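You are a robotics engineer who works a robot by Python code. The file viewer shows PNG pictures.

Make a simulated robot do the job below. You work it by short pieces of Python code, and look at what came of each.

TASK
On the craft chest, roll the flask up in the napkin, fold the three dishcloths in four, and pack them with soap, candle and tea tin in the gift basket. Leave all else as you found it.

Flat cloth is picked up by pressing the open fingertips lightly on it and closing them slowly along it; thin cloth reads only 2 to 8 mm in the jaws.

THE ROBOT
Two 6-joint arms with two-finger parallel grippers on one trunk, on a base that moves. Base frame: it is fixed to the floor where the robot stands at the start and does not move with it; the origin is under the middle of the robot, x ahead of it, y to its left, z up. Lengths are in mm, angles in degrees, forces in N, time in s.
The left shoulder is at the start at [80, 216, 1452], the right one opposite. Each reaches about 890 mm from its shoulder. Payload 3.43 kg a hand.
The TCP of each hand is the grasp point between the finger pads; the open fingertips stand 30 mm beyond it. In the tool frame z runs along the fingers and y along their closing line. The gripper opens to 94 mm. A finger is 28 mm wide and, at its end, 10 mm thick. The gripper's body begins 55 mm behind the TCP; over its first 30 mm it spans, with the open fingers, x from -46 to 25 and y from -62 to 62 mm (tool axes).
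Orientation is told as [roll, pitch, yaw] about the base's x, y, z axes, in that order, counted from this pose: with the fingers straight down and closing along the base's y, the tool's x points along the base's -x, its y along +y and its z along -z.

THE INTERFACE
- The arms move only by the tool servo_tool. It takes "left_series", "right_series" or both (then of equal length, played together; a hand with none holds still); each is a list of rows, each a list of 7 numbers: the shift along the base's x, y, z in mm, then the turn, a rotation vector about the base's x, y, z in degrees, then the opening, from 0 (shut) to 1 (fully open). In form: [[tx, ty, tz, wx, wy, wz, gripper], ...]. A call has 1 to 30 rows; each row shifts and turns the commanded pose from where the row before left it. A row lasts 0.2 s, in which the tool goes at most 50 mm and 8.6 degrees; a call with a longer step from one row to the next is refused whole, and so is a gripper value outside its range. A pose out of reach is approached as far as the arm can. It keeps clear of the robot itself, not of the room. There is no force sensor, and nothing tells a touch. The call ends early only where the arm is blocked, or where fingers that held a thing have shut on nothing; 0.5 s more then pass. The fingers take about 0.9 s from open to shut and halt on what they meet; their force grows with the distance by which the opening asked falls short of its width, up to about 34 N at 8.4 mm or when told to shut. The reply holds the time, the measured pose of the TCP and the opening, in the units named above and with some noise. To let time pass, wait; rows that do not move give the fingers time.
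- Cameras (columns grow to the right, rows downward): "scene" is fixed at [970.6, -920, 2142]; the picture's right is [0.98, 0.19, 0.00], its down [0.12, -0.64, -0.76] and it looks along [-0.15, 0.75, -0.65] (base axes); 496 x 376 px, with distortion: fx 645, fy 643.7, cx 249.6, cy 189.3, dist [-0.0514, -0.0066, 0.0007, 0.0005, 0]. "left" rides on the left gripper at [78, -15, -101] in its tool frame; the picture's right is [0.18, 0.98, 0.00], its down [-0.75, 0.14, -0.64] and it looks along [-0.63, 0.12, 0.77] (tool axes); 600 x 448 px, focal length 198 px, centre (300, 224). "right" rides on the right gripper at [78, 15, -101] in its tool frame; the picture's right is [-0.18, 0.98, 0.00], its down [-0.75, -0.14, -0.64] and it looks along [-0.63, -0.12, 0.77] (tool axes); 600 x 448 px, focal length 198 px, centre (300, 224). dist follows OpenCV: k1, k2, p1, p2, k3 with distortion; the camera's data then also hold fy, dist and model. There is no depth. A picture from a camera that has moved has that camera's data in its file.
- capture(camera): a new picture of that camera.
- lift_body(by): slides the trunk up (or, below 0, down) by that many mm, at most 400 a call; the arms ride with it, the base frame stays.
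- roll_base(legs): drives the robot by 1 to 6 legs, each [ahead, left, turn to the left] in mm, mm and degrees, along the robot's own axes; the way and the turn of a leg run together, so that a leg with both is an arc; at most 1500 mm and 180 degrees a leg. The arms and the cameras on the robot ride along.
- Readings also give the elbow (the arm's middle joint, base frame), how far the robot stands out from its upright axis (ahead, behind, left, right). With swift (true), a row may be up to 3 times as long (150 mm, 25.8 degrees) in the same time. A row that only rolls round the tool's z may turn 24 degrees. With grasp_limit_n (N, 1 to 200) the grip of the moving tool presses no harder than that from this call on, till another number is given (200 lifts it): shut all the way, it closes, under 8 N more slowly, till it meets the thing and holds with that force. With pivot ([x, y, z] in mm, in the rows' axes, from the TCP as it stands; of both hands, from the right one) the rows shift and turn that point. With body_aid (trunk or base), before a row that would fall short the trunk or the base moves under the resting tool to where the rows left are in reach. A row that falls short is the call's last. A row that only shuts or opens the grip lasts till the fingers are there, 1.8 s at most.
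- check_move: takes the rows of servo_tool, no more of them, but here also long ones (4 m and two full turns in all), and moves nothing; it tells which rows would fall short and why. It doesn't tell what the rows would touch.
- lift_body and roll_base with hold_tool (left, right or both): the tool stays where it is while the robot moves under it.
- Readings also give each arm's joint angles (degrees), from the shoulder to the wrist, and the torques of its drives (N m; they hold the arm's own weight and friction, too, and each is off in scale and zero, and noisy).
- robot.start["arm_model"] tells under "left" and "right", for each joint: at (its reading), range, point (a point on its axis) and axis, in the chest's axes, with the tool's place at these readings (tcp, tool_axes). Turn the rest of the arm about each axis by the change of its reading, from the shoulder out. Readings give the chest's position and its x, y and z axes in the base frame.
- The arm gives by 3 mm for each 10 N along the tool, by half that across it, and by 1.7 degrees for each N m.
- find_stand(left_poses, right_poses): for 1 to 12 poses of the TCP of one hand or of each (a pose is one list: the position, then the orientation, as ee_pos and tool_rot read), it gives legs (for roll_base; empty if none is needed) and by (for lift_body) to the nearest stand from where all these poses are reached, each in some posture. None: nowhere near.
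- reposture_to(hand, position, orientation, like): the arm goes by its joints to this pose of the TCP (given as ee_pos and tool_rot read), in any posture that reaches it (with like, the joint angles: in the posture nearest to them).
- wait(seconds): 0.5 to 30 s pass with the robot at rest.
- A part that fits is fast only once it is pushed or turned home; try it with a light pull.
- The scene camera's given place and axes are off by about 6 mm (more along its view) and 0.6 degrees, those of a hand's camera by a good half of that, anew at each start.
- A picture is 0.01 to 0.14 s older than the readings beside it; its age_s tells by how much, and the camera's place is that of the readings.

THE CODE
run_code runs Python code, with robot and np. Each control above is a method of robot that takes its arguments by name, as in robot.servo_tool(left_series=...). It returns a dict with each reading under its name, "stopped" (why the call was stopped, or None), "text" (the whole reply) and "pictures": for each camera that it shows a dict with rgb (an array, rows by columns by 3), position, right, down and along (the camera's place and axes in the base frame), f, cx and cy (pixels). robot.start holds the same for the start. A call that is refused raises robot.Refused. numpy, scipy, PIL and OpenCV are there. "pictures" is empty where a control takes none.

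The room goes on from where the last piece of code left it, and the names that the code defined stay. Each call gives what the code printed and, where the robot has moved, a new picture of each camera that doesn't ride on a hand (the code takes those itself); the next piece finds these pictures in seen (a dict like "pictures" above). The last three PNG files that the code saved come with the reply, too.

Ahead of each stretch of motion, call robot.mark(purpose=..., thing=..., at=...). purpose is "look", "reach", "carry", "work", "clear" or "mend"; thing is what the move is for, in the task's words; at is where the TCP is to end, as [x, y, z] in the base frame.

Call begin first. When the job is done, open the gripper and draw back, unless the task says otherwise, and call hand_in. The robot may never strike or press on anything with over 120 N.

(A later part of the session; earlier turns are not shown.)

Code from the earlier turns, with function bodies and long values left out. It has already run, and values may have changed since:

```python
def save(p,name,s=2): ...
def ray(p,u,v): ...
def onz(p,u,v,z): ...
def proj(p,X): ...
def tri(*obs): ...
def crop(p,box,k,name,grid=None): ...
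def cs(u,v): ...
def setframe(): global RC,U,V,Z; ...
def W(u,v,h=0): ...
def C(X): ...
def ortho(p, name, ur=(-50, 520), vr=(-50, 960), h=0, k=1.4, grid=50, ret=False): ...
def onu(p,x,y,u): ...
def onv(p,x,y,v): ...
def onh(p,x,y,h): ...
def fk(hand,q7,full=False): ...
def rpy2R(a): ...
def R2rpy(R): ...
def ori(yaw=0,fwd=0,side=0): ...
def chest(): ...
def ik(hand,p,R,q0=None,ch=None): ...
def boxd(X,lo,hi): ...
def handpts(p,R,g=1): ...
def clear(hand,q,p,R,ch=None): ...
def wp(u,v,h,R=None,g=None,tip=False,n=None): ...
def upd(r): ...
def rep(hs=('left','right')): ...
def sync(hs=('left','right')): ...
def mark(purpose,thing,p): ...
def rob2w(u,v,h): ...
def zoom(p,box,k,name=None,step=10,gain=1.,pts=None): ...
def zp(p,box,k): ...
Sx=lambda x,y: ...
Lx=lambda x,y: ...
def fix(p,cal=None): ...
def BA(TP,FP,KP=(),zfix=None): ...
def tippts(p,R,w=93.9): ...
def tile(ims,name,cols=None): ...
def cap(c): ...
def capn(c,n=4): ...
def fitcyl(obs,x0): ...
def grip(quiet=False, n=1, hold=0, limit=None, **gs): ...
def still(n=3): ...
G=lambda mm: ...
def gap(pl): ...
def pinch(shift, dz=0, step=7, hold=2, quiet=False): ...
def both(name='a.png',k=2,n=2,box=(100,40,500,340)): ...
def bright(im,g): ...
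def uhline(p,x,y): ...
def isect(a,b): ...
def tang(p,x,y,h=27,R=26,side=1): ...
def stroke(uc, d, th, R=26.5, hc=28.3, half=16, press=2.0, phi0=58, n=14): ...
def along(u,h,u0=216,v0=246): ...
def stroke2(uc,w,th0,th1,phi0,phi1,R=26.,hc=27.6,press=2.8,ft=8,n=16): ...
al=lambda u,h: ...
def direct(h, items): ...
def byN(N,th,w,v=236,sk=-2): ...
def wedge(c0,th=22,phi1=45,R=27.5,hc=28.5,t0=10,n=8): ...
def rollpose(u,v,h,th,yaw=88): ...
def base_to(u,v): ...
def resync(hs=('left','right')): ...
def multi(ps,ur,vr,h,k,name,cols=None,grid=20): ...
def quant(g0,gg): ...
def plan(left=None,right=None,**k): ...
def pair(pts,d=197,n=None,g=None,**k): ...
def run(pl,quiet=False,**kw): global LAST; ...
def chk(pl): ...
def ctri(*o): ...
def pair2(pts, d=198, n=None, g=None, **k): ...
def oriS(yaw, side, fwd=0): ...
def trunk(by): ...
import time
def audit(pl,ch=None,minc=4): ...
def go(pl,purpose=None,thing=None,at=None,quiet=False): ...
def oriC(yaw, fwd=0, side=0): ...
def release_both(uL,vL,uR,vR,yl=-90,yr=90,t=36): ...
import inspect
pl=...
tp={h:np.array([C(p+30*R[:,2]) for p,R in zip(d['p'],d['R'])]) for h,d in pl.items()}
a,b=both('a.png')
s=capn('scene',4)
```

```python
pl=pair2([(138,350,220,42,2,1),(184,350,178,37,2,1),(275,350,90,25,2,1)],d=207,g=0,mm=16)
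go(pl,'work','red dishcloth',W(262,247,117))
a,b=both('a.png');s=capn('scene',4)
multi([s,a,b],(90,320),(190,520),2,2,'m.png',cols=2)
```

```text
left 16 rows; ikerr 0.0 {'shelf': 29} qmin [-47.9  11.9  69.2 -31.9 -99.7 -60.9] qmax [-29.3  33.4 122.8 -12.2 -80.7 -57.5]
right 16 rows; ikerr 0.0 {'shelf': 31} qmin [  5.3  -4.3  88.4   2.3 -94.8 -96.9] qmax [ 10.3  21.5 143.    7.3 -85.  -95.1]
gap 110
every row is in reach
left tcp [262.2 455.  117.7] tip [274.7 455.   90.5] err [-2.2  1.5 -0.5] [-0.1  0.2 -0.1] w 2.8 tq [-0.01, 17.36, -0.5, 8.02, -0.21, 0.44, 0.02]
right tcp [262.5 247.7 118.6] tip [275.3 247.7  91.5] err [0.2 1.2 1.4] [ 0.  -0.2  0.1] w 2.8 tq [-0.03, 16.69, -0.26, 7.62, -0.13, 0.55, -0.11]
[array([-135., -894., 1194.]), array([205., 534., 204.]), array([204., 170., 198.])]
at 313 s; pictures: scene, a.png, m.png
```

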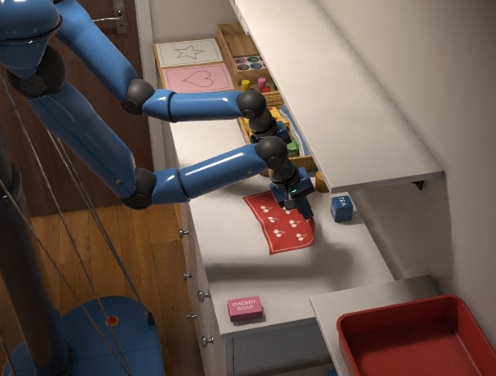

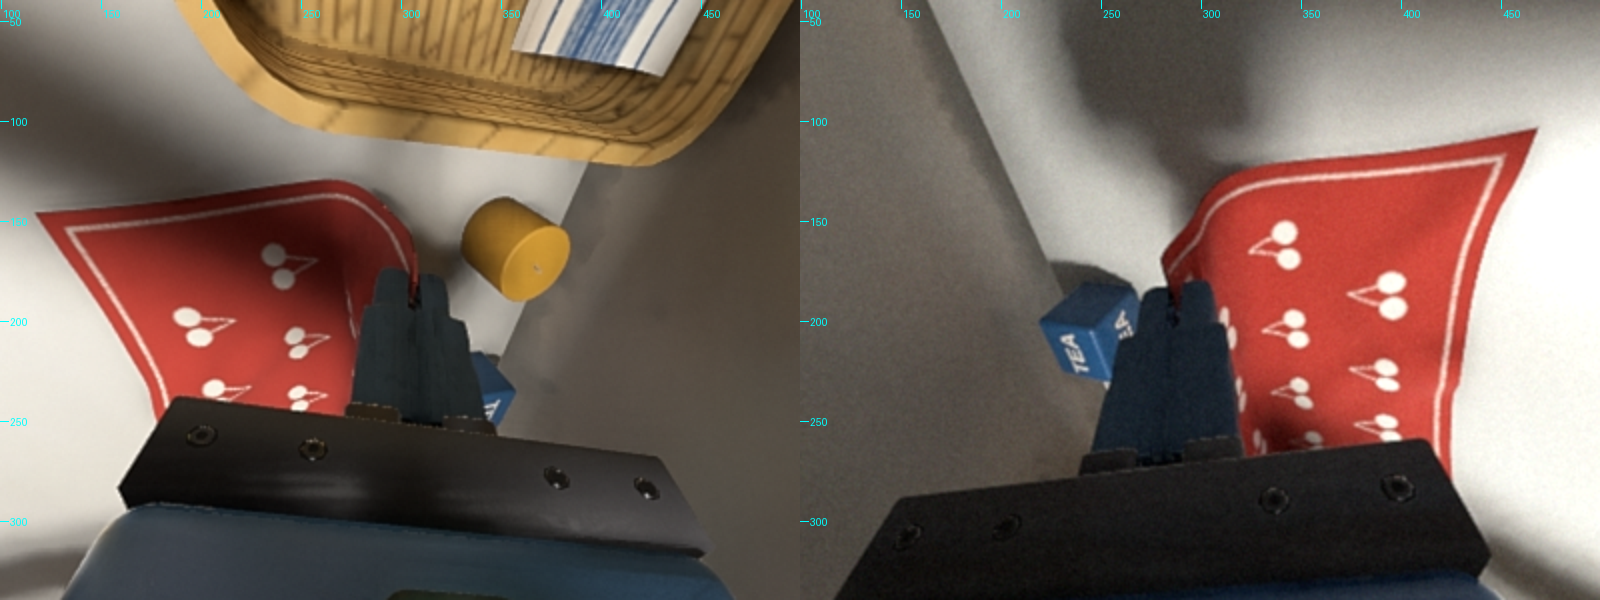

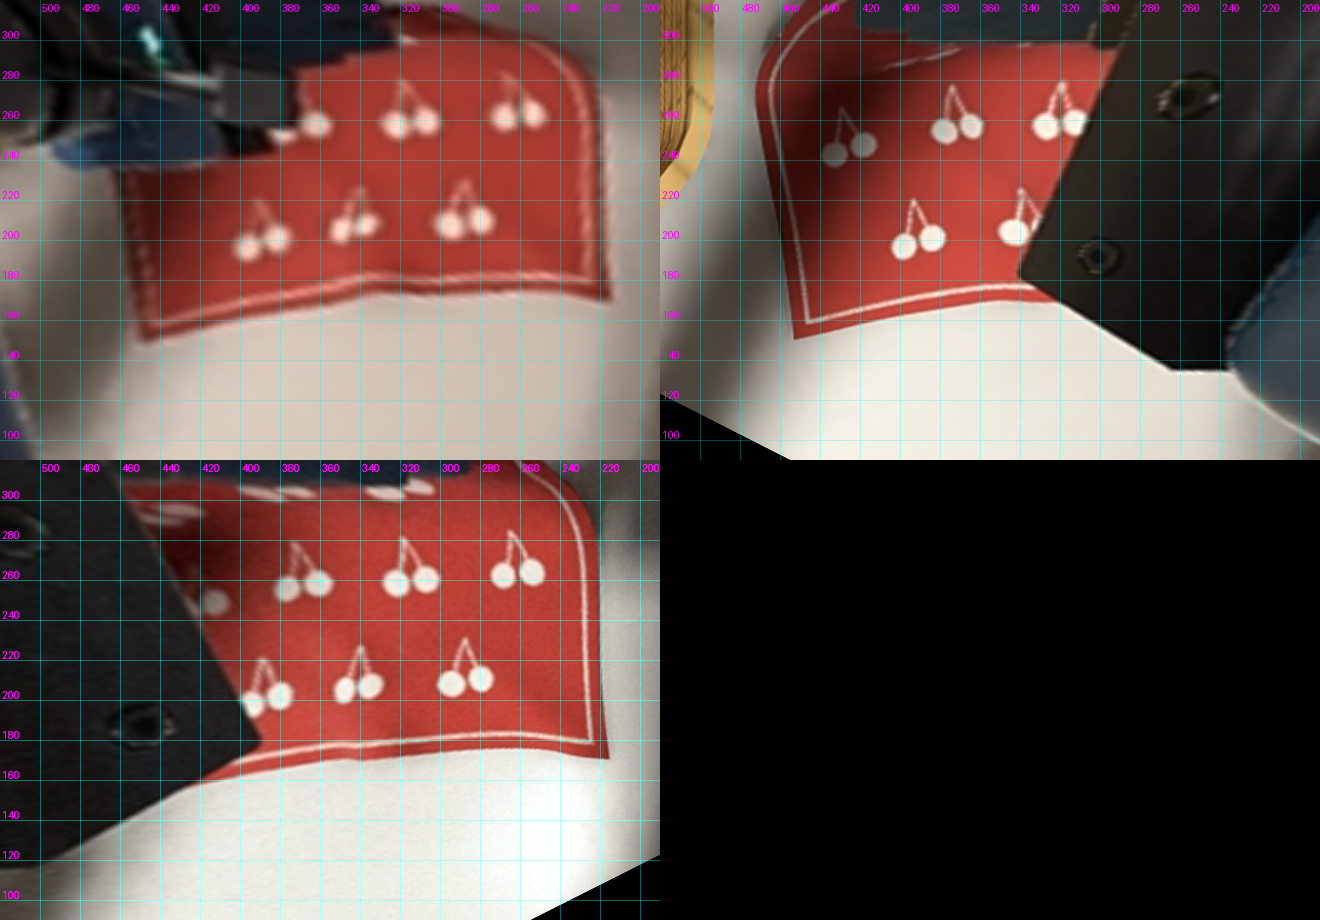

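```python
pl=plan(left=[wp(236,450,76,oriC(-87,29),0,tip=True),wp(196,443,42,oriC(-84,34),0,tip=True)],
        right=[wp(248,243,74,oriC(93,29),0,tip=True),wp(215,237,41,oriC(95,34),0,tip=True)],mm=14)
go(pl)
a,b=both('a.png');s=capn('scene',4)
multi([s,a,b],(110,330),(190,520),2,2,'m.png',cols=2)
tile([zoom(a,(220,110,380,250),5),zoom(b,(210,100,370,240),5,gain=1.5)],'b.png')
```

```text
left 9 rows; ikerr 0.0 {'shelf': 36} qmin [-38.7  18.3  71.  -24.1 -81.  -60. ] qmax [-29.9  32.1  81.4 -12.8 -75.3 -44. ]
right 9 rows; ikerr 0.0 {'shelf': 36} qmin [   5.5    5.7   89.5    2.6  -84.5 -105.2] qmax [  9.6  20.5  98.    8.7 -70.8 -95.7]
gap 109
every row is in reach
left tcp [176.6 443.   66.7] tip [193.1 444.7  41.7] err [-2.8  1.7 -0.2] [-0.   0.3 -0.1] w 2.8 tq [0.15, 13.22, -0.5, 7.81, -0.44, 0.38, 0.01]
right tcp [198.2 236.6  67.3] tip [215.  238.   42.4] err [-0.   1.   1.4] [-0.1 -0.  -0. ] w 2.8 tq [0.27, 12.08, -0.29, 7.8, -0.09, 0.57, -0.12]
[array([-135., -894., 1194.]), array([ 99., 514., 143.]), array([136., 153., 136.])]
at 316 s; pictures: scene, a.png, m.png, b.png
```

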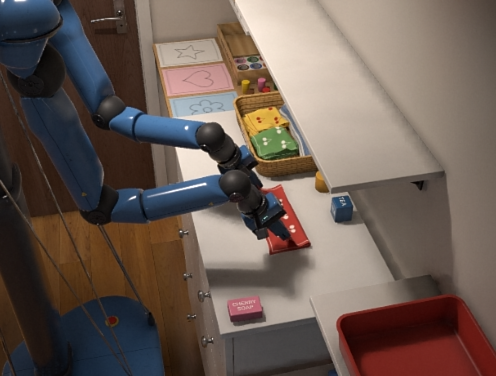

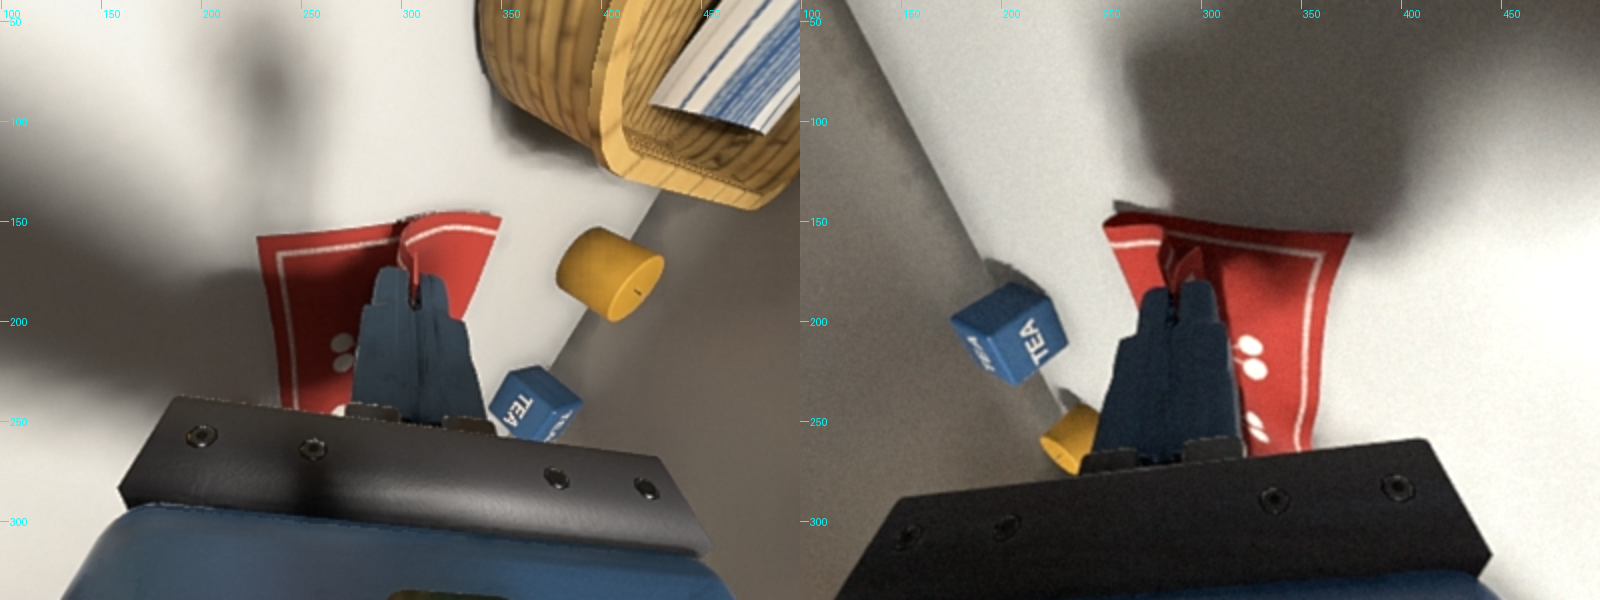

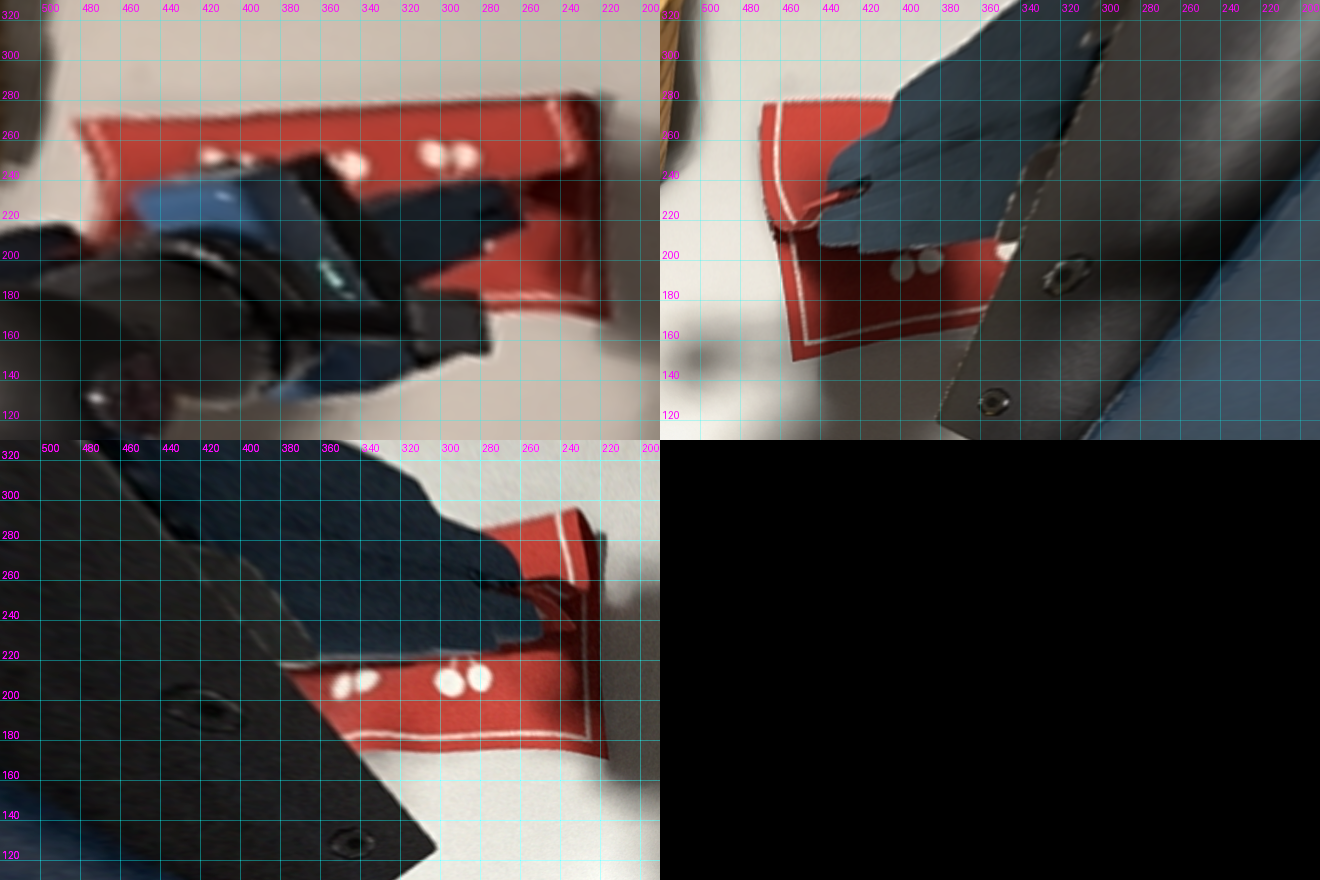

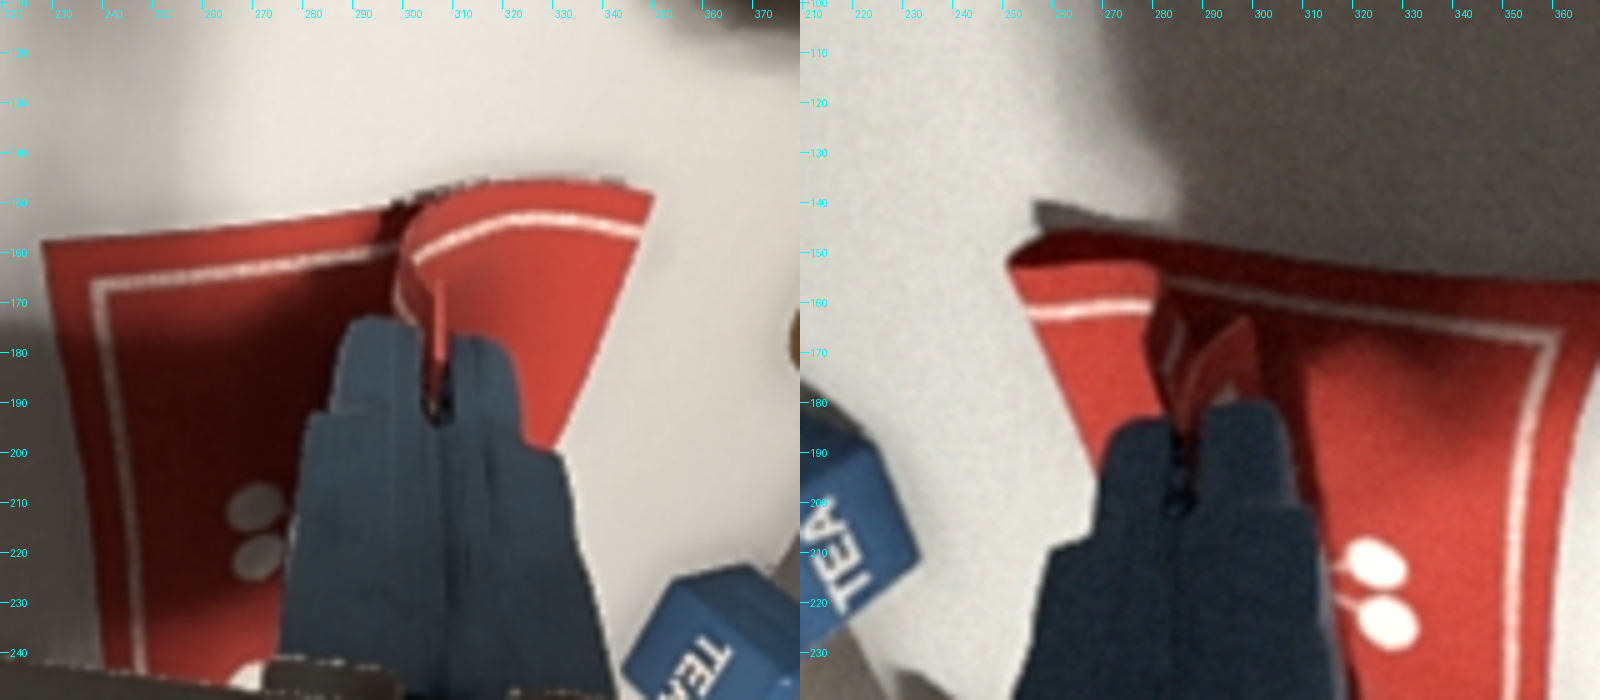

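```python
pl=plan(left=[wp(181,440,24,oriC(-84,35),0,tip=True),wp(174,438.5,13,oriC(-84,36),0,tip=True)],
        right=[wp(208,236,24,oriC(95,35),0,tip=True),wp(203,235.5,13,oriC(95,36),0,tip=True)],mm=10)
go(pl)
pl=release_both(175,439,204,234.5,yl=-84,yr=95)
go(pl,'clear','red dishcloth',W(130,230,72))
a,b=both('a.png');s=capn('scene',4)
multi([s,a,b],(110,330),(190,520),2,2,'m.png',cols=2)
tile([zoom(a,(260,110,420,250),5),zoom(b,(180,100,340,240),5,gain=1.5)],'b.png')
```

```text
left 5 rows; ikerr 0.0 {'bodyh': 45} qmin [-41.5  15.1  79.7 -27.4 -74.8 -43.4] qmax [-39.1  17.9  81.1 -24.4 -71.  -38.8]
right 5 rows; ikerr 0.0 {'bodyh': 45} qmin [   9.7    2.5   96.     8.8  -70.1 -107.2] qmax [  10.5    5.4   97.8   10.1  -63.8 -105.4]
gap 107
every row is in reach
left tcp [153.4 437.9  36.8] tip [170.9 439.6  12.5] err [-3.   1.2 -0.5] [-0.1  0.2 -0.1] w 2.8 tq [0.02, 12.84, -0.53, 7.7, -0.41, 0.51, 0.01]
right tcp [185.3 235.1  38.5] tip [202.9 236.6  14.2] err [-0.1  1.2  1.2] [-0.2  0.1 -0. ] w 2.8 tq [-0.68, 11.48, 0.01, 7.77, 0.02, 0.53, -0.1]
left 10 rows; ikerr 0.0 {'bodyh': 44} qmin [-45.7   9.5  79.5 -28.5 -85.2 -41.8] qmax [-41.5  15.4  94.9 -22.7 -70.9 -36.5]
right 10 rows; ikerr 0.0 {'bodyh': 44} qmin [  10.4   -4.4   95.9    8.9  -78.7 -108.4] qmax [  12.5    2.7  109.8   10.9  -63.7 -107.1]
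gap 106
every row is in reach
left tcp [ 97.2 444.6  71.5] tip [112.  446.1  45.5] err [-2.9  1.2 -0.5] [-0.   0.1 -0.2] w 23.9 tq [-0.24, 11.58, -0.47, 7.45, -0.41, 0.5, 0.05]
right tcp [129.  228.1  73.5] tip [144.  229.4  47.5] err [-0.   0.9  1.5] [-0.2 -0.1  0.1] w 23.9 tq [-0.39, 8.43, -0.26, 8.23, 0.0, 0.54, -0.02]
[array([-135., -894., 1194.]), array([ 25., 516., 153.]), array([ 71., 145., 147.])]
at 320 s; pictures: scene, a.png, m.png, b.png
```

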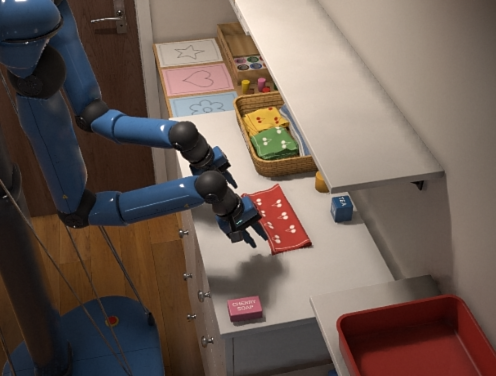

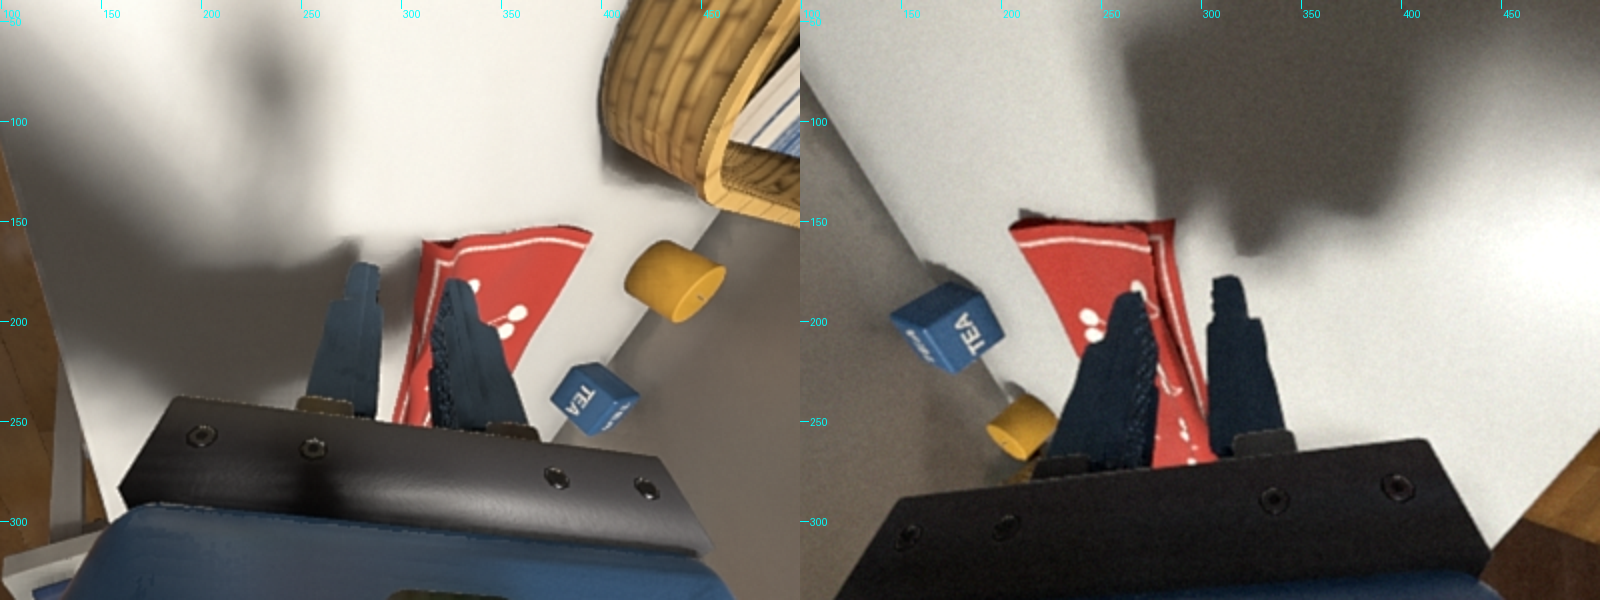

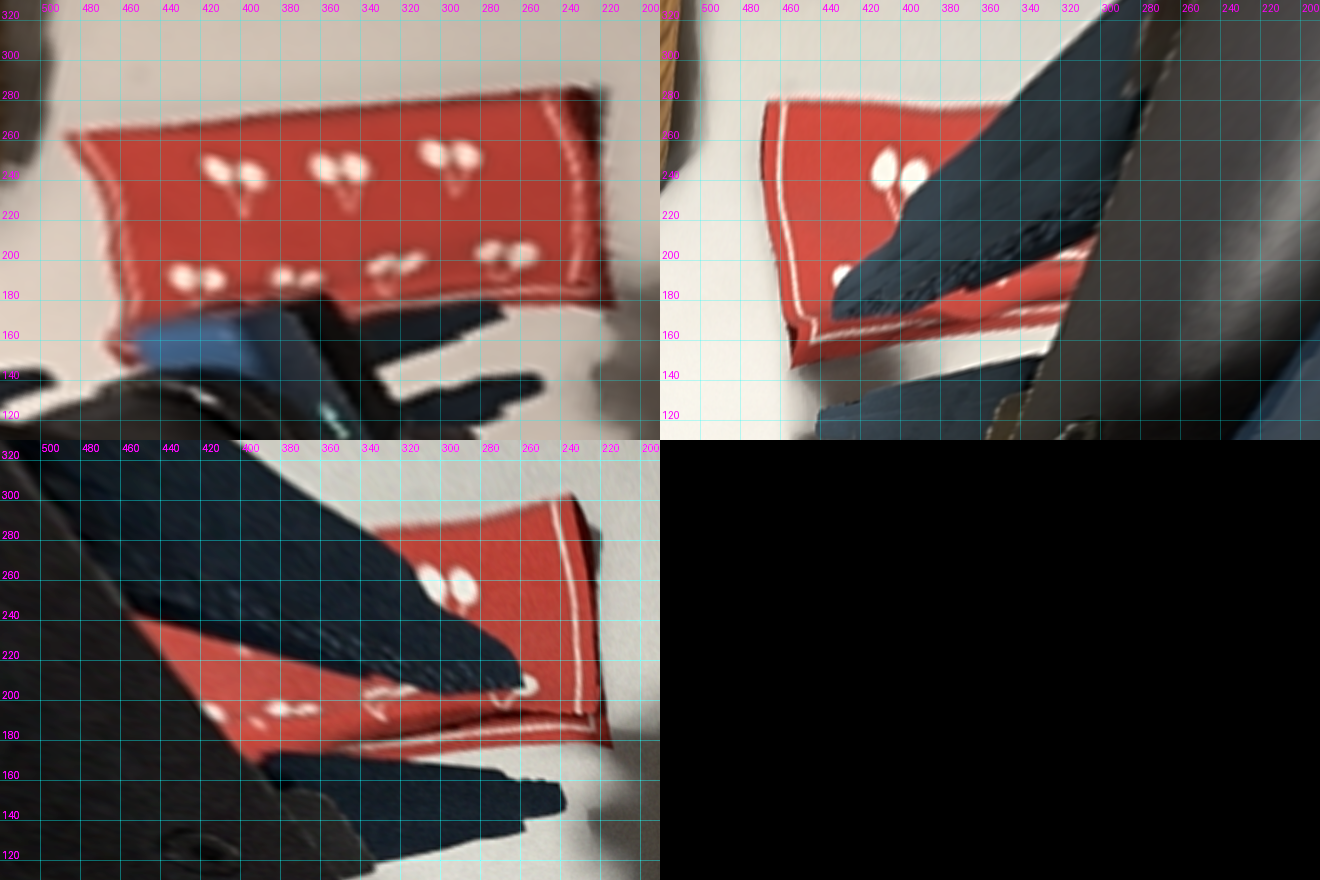

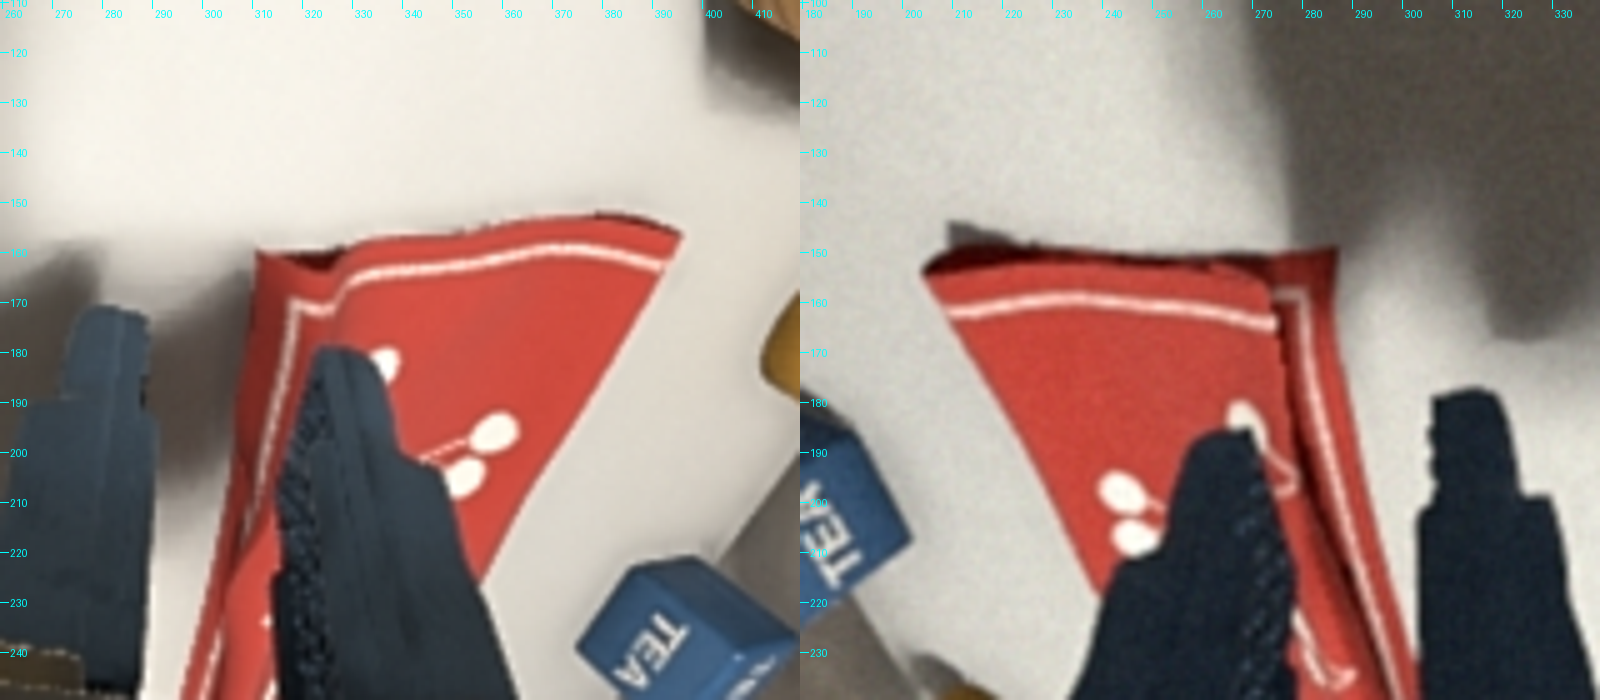

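```python
Rl=oriC(-85.4,-3);Rr=oriC(94.6,-3);g=G(50)
pl=plan(left=[wp(180,444,52,oriC(-85,14),g,tip=True),wp(240,443,30,Rl,g,tip=True)],
        right=[wp(200,238,52,oriC(95,14),g,tip=True),wp(257,242,30,Rr,g,tip=True)],mm=22)
print(audit(pl),chk(pl))
t=plan(left=[wp(180,444,52,oriC(-85,14),g,tip=True),wp(240,443,30,Rl,g,tip=True),wp(246,443,1,Rl,g,tip=True),wp(255,443,50,oriC(-85,14),g,tip=True),wp(265,443,122,oriC(-87,33),g,tip=True)],
        right=[wp(200,238,52,oriC(95,14),g,tip=True),wp(257,242,30,Rr,g,tip=True),wp(263,242,1,Rr,g,tip=True),wp(266,242,50,oriC(95,14),g,tip=True),wp(270,242,122,oriC(93,33),g,tip=True)],mm=22)
print(audit(t),chk(t))
```

```text
left 8 rows; ikerr 0.0 {'shelf': 35} qmin [-42.4  12.1  20.2 -20.4 -92.5 -58.9] qmax [-26.7  55.5  93.5   1.6 -78.3 -43.8]
right 8 rows; ikerr 0.0 {'shelf': 40} qmin [   4.8    0.1   53.6   -0.5  -97.7 -106. ] qmax [ 11.6  38.2 108.3   7.8 -81.8 -99.5]
gap 106
every row is in reach
True True
left 15 rows; ikerr 7.0 {'shelf': 39} qmin [-42.4  12.2  12.5 -20.3 -92.3 -59.3] qmax [-26.5  57.8  93.5   1.6 -68.7 -43.9]
right 15 rows; ikerr 0.0 {'shelf': 34} qmin [   4.7    0.2   47.4   -0.5  -96.9 -106. ] qmax [ 11.5  39.9 108.3   7.7 -81.9 -99.4]
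gap 105
left hand would fall short: row 8 (row 8: the arm is stretched; short by 8.0 mm and 0.0 degrees; another posture of the arm reaches the last pose; with body_aid the robot looks for a place from which the rows are in reach)
True False
at 320 s; pictures: scene
```

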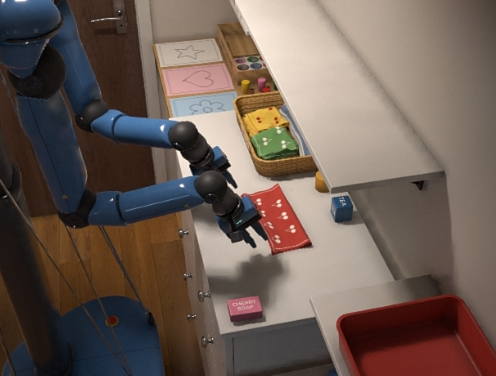

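```python
cp,cR=chest();ch=(cp-40*Z,cR)
t=plan(left=[wp(180,444,52,oriC(-85,14),g,tip=True),wp(240,443,30,Rl,g,tip=True),wp(246,443,1,Rl,g,tip=True),wp(255,443,50,oriC(-85,14),g,tip=True),wp(265,443,122,oriC(-87,33),g,tip=True),wp(220,448,95,oriC(-90,35),g,tip=True),wp(165,450,12,oriC(-90,36),g,tip=True),wp(105,456,46,oriC(-90,30),g,tip=True)],
        right=[wp(200,238,52,oriC(95,14),g,tip=True),wp(257,242,30,Rr,g,tip=True),wp(263,242,1,Rr,g,tip=True),wp(266,242,50,oriC(95,14),g,tip=True),wp(270,242,122,oriC(93,33),g,tip=True),wp(220,246,95,oriC(90,35),g,tip=True),wp(165,248,12,oriC(90,36),g,tip=True),wp(105,242,46,oriC(90,30),g,tip=True)],mm=22)
audit(t,ch)
t=plan(right=[wp(185,420,55,ori(12,3,-3),g,tip=True),wp(200,450,0,oriS(0,-3.5),g,tip=True),wp(200,404,68,oriS(1.5,11,2),0,tip=True),wp(200,357,76,oriS(1,21,4),0,tip=True),wp(200,256,18,oriS(0,37,5),0,tip=True)],mm=22)
audit(t,ch)
pl=plan(left=[wp(175,444,70,oriC(-85,16),g,tip=True),wp(228,443,72,oriC(-85.4,4),g,tip=True)],
        right=[wp(195,238,70,oriC(95,16),g,tip=True),wp(245,242,72,oriC(94.6,5),g,tip=True)],mm=22)
print(audit(pl),chk(pl))
```

```text
left 25 rows; ikerr 0.0 {'shelf': 33, 'bodyh': 46} qmin [-42.8   7.7  26.1 -22.7 -98.8 -59. ] qmax [-26.5  54.3 105.3   1.6 -75.2 -46.3]
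right 25 rows; ikerr 0.0 {'shelf': 27, 'bodyh': 46} qmin [   4.7   -7.6   55.1   -0.5 -103.5 -105. ] qmax [ 11.5  39.1 122.5   7.6 -70.8 -95.9]
gap 105
right 30 rows; ikerr 0.0 {'shelf': 26, 'bodyh': 46} qmin [ -19.2   -0.5   70.5   -8.8 -110.7 -101.1] qmax [ 20.1  29.3 115.7  37.4 -86.7  17.8]
left 7 rows; ikerr 0.0 {'shelf': 12} qmin [-42.5  12.   56.8 -20.5 -95.3 -56.8] qmax [-28.7  40.6  94.1  -2.2 -87.  -43.9]
right 7 rows; ikerr 0.0 {'shelf': 11} qmin [   5.5    0.    75.8    0.9 -100.6 -106. ] qmax [  11.6   29.7  108.9    7.8  -82.2 -100. ]
gap 106
every row is in reach
True True
at 320 s; pictures: scene
```

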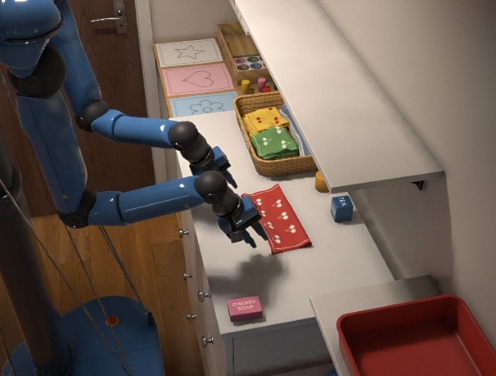

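```python
pl=plan(left=[wp(170,444,68,oriC(-85,19),g,tip=True),wp(224,443,74,oriC(-85.4,9),g,tip=True)],
        right=[wp(192,238,68,oriC(95,19),g,tip=True),wp(240,242,74,oriC(94.6,11),g,tip=True)],mm=22)
go(pl,'mend','red dishcloth',W(257,242,32));trunk(-40)
a,b=both('a.png');s=capn('scene',4)
multi([a,b],(130,320),(190,500),9,2.8,'m.png',cols=2,grid=10)
```

```text
left 7 rows; ikerr 0.0 {'shelf': 22} qmin [-42.7  11.8  64.5 -20.9 -93.8 -55.9] qmax [-30.   36.3  94.1  -5.1 -86.6 -43.7]
right 7 rows; ikerr 0.0 {'shelf': 19} qmin [   6.    -0.2   83.5    2.   -97.5 -106. ] qmax [  11.6   24.8  108.9    7.9  -81.6 -100.3]
gap 106
every row is in reach
left tcp [216.5 444.2 103. ] tip [221.1 444.6  73.4] err [-2.8  1.5 -0.6] [0.1 0.1 0.2] w 49.9 tq [-0.27, 18.03, -0.56, 7.37, -0.09, 0.3, 0.07]
right tcp [234.8 242.8 105.2] tip [240.5 243.2  75.8] err [0.5 1.2 1.8] [-0.1 -0.  -0.1] w 50.2 tq [0.13, 16.45, -0.4, 7.99, 0.02, 0.24, -0.1]
None [177.5, 261.3, 1462.7]
left tcp [216.5 444.1  63.7] tip [221.2 444.5  34.1] err [-2.8  1.5 -0.6] [0.1 0.  0.2] w 49.9 tq [0.0, 18.43, -0.52, 7.25, 0.0, 0.31, 0.06]
right tcp [234.  242.7  65.7] tip [239.7 243.1  36.3] err [0.5 1.2 1.8] [-0.1 -0.1 -0.1] w 50.2 tq [-0.12, 16.97, -0.35, 7.58, -0.06, 0.14, -0.07]
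[array([179., 520., 163.]), array([203., 162., 156.])]
at 323 s; pictures: scene, a.png, m.png
```

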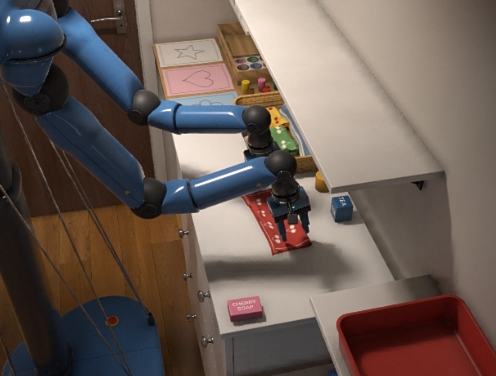

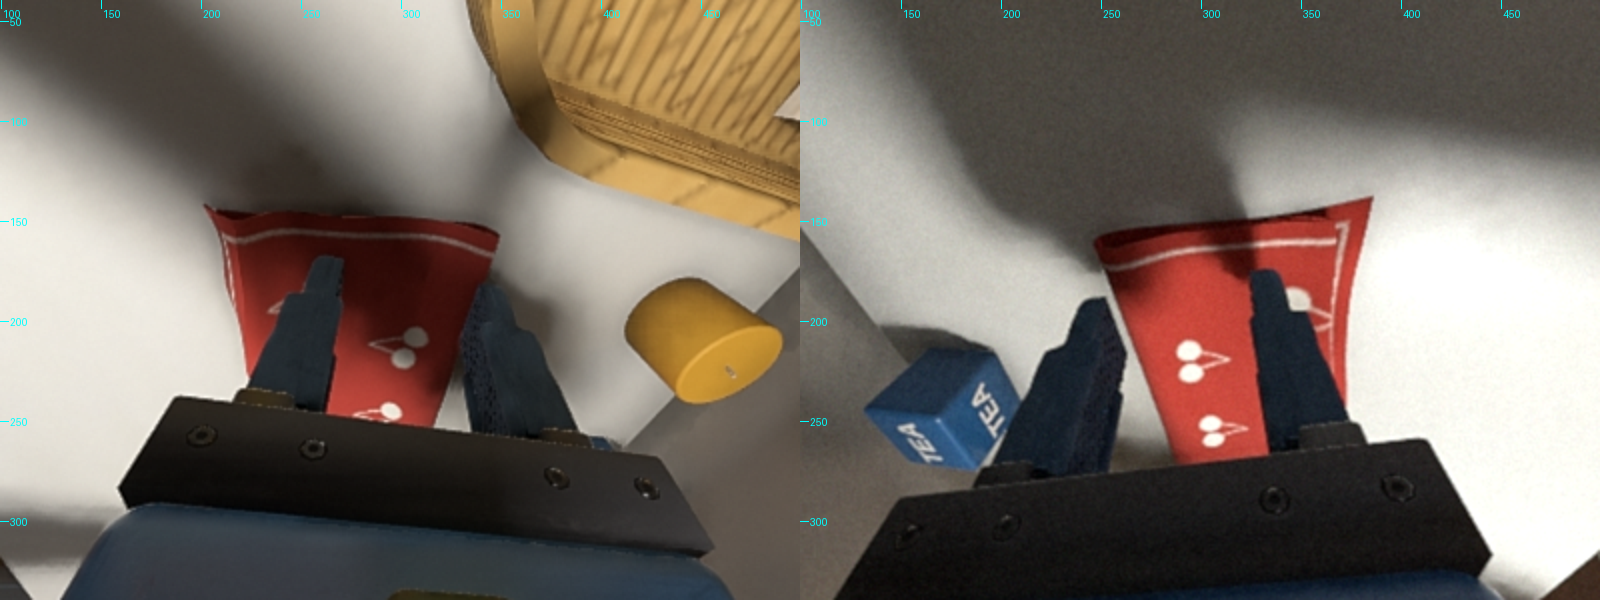

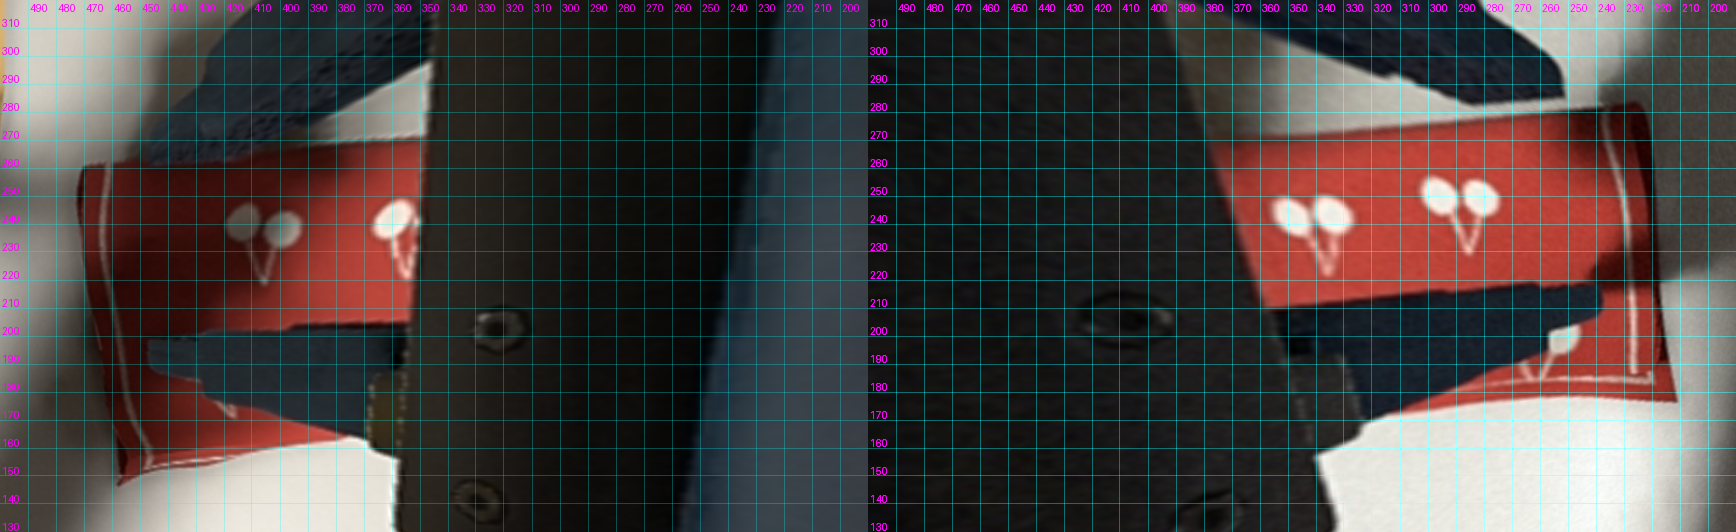

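```python
Rl=oriC(-84.5,-3);Rr=oriC(95.5,-3);g=G(50)
pl=plan(left=[wp(243,445,24,oriC(-84.5,0),g,tip=True),wp(246,445.5,9,Rl,g,tip=True),wp(246,445.5,.5,Rl,g,tip=True)],
        right=[wp(259,243,24,oriC(95.5,0),g,tip=True),wp(262,243,9,Rr,g,tip=True),wp(262,243,0,Rr,g,tip=True)],mm=10)
go(pl,'mend','red dishcloth',W(262,244,32))
dv=-4*(U*.995+V*.096)
pinch(dict(left=dv,right=dv),dz=.5,step=6)
a,b=both('a.png')
```

```text
left 7 rows; ikerr 0.0 {'shelf': 52} qmin [-29.5  38.   21.   -4.3 -93.3 -58.4] qmax [-26.2  56.1  61.5   1.6 -79.7 -56.1]
right 7 rows; ikerr 0.0 {'shelf': 52} qmin [   4.6   26.6   53.5   -0.5  -99.6 -100.5] qmax [   5.8   39.2   80.8    1.7  -95.7 -100.3]
gap 106
every row is in reach
left tcp [245.  447.2  32.3] tip [243.6 446.9   2.3] err [-2.5  1.5  1.8] [-0.2 -0.2 -0.1] w 49.9 tq [-0.39, 18.25, -0.46, 5.16, 0.21, -0.03, 0.04]
right tcp [263.6 244.8  32.3] tip [262.2 244.5   2.3] err [0.  1.6 2.3] [-0.3 -0.3 -0. ] w 50.2 tq [-0.54, 20.09, 0.01, 6.75, -0.06, -0.08, -0.01]
left tcp [242.6 446.7  32.9] tip [241.1 446.4   2.9] err [-0.9  1.4  1.9] [-0.3 -0.   0.1] w 3.7 tq [-0.18, 16.87, -0.5, 5.26, 0.14, -0.23, 0.02]
right tcp [259.9 244.7  33. ] tip [258.4 244.4   3. ] err [0.4 1.9 2.5] [-0.3 -0.1 -0. ] w 3.1 tq [0.5, 18.77, -0.26, 6.43, -0.27, -0.29, -0.06]
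at 334 s; pictures: scene, a.png
```

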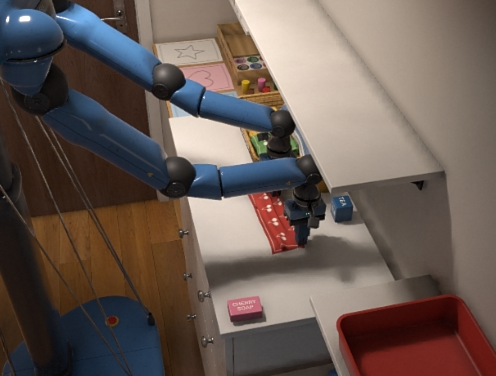

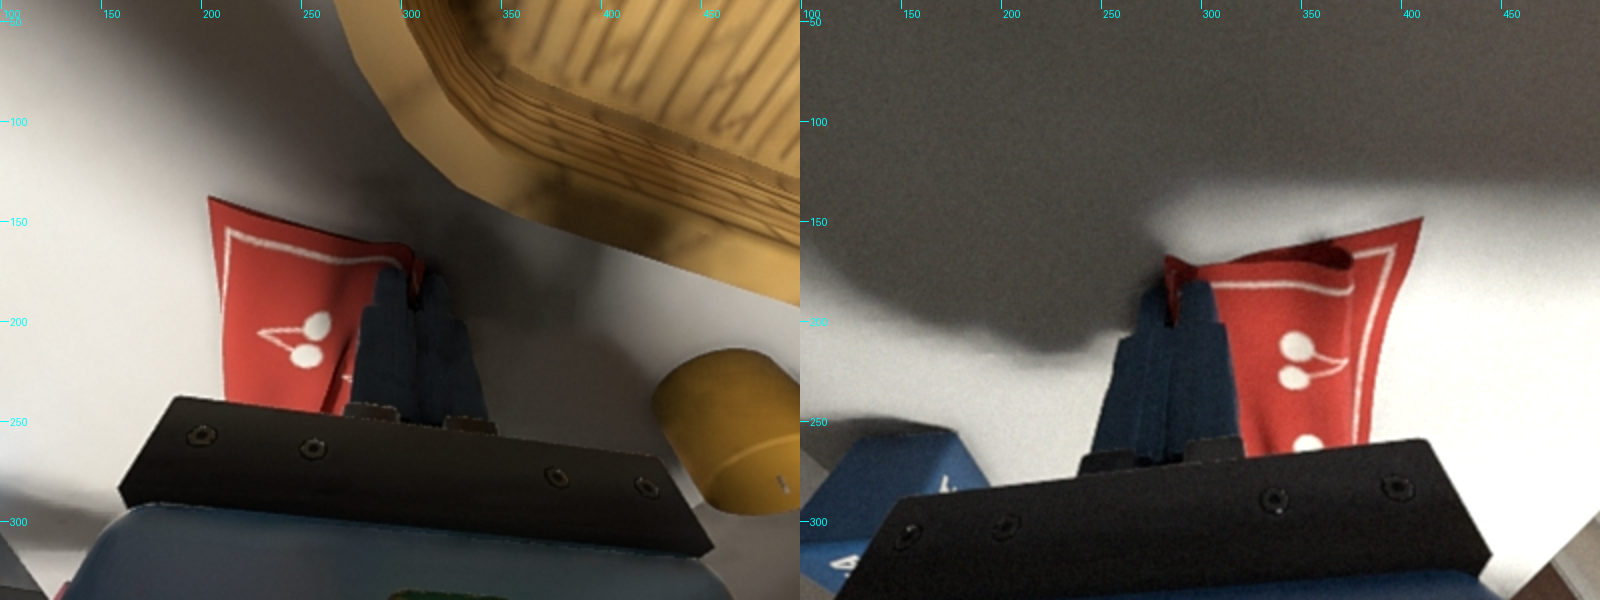

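```python
pl=plan(left=[wp(246,445.5,45,oriC(-85,13),0,tip=True),wp(264,448,122,oriC(-89,34),0,tip=True)],
        right=[wp(259,243,45,oriC(95,13),0,tip=True),wp(264,245,121,oriC(91,34),0,tip=True)],mm=14)
go(pl,'mend','red dishcloth',W(250,245,146))
time.sleep(1)
a,b=both('a.png');s=capn('scene',3);zoom(s,(220,140,340,270),7,'s.png')
```

```text
left 10 rows; ikerr 0.0 {'shelf': 44} qmin [-32.6  29.5  36.2 -18.1 -90.5 -59.7] qmax [-26.9  49.2  85.4   0.4 -85.9 -56. ]
right 10 rows; ikerr 0.0 {'shelf': 38} qmin [   4.9   18.    60.1   -0.1  -97.3 -100.5] qmax [  6.4  36.3 103.7   4.2 -88.  -96.4]
gap 107
every row is in reach
left tcp [244.9 449.5 145. ] tip [261.7 449.8 120.1] err [-2.3  1.8 -1.9] [-0.2 -0.   0.2] w 3.4 tq [0.01, 17.39, -0.52, 7.43, -0.17, 0.62, -0.01]
right tcp [248.4 246.5 147. ] tip [265.2 246.8 122.1] err [1.2 1.8 1.1] [-0.2 -0.   0.2] w 3.1 tq [-0.67, 14.69, 0.04, 7.58, -0.14, 0.71, -0.1]
at 338 s; pictures: scene, a.png, s.png
```

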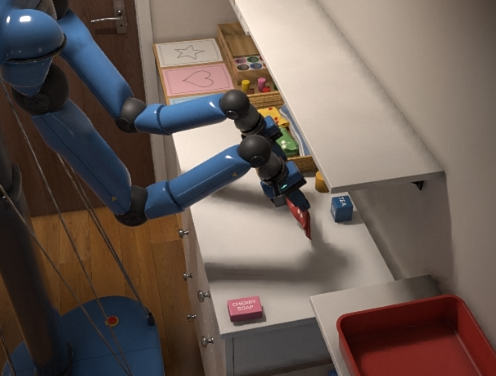

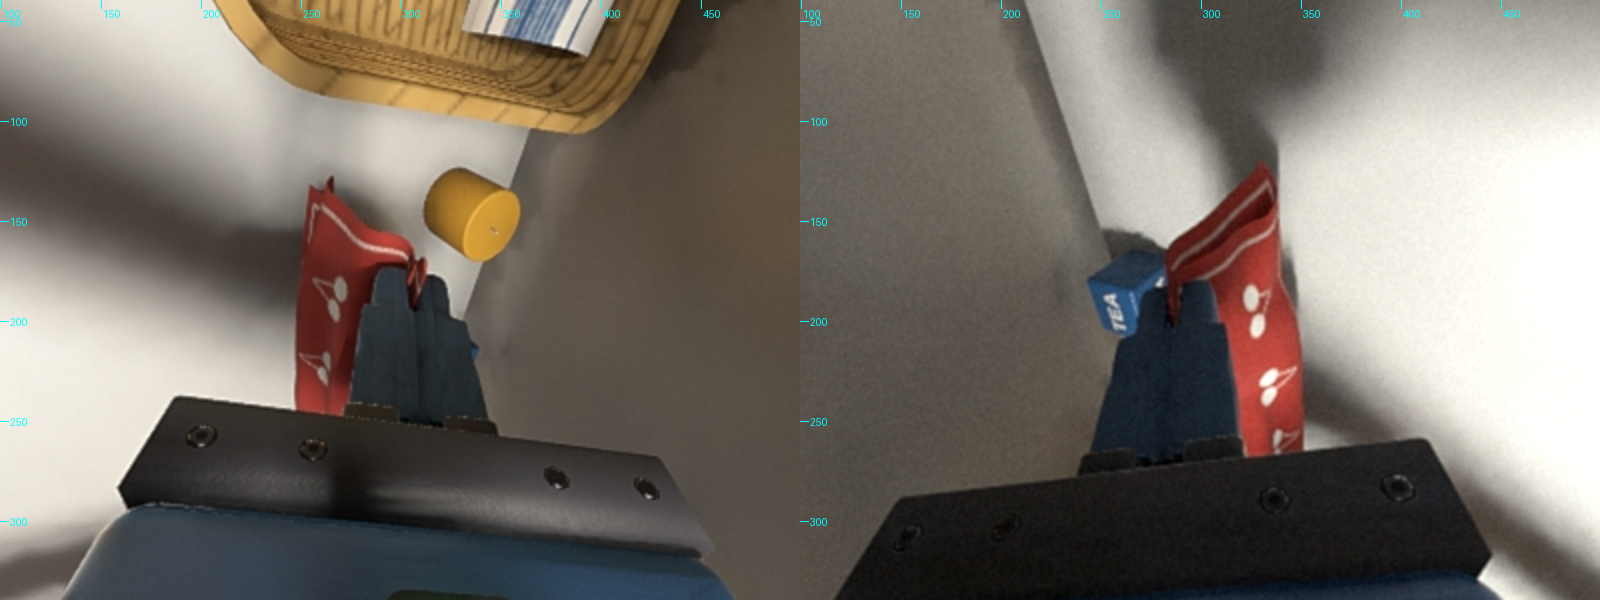

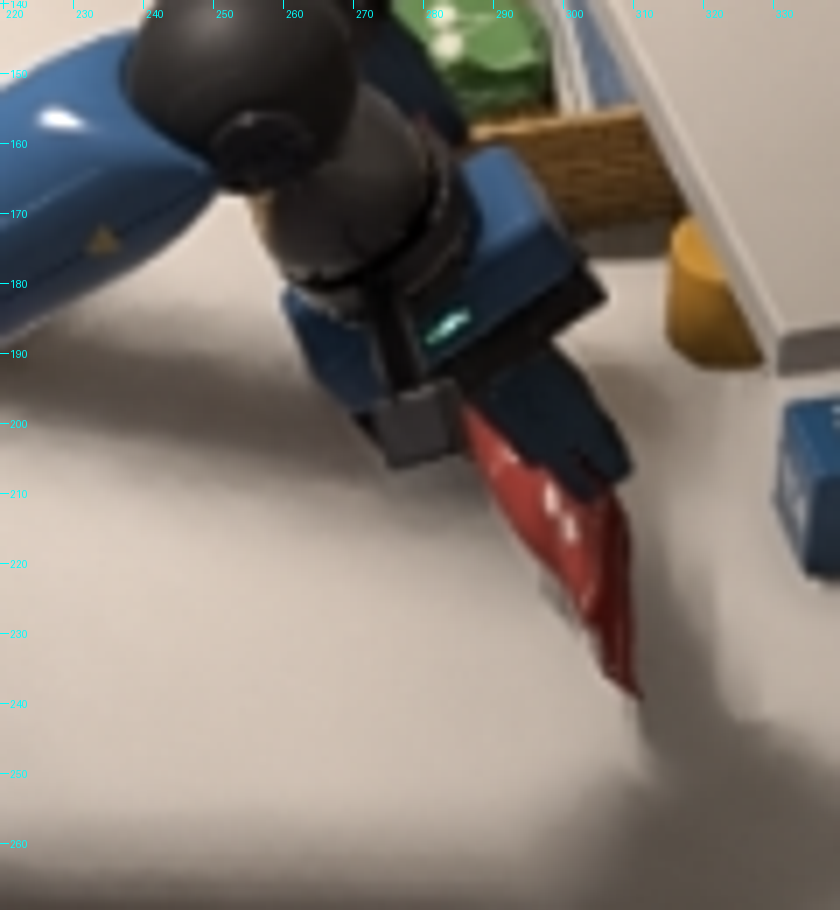

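```python
a=capn('left',4);b=capn('right',6);s=capn('scene',6)
tile([zoom(a,(230,115,330,215),8),zoom(b,(270,110,370,210),8,gain=1.8)],'b.png');zoom(s,(280,195,330,255),14,'s.png',gain=1.3)
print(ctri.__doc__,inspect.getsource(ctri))
```

```text
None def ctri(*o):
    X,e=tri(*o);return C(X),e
at 338 s; pictures: b.png, s.png
```

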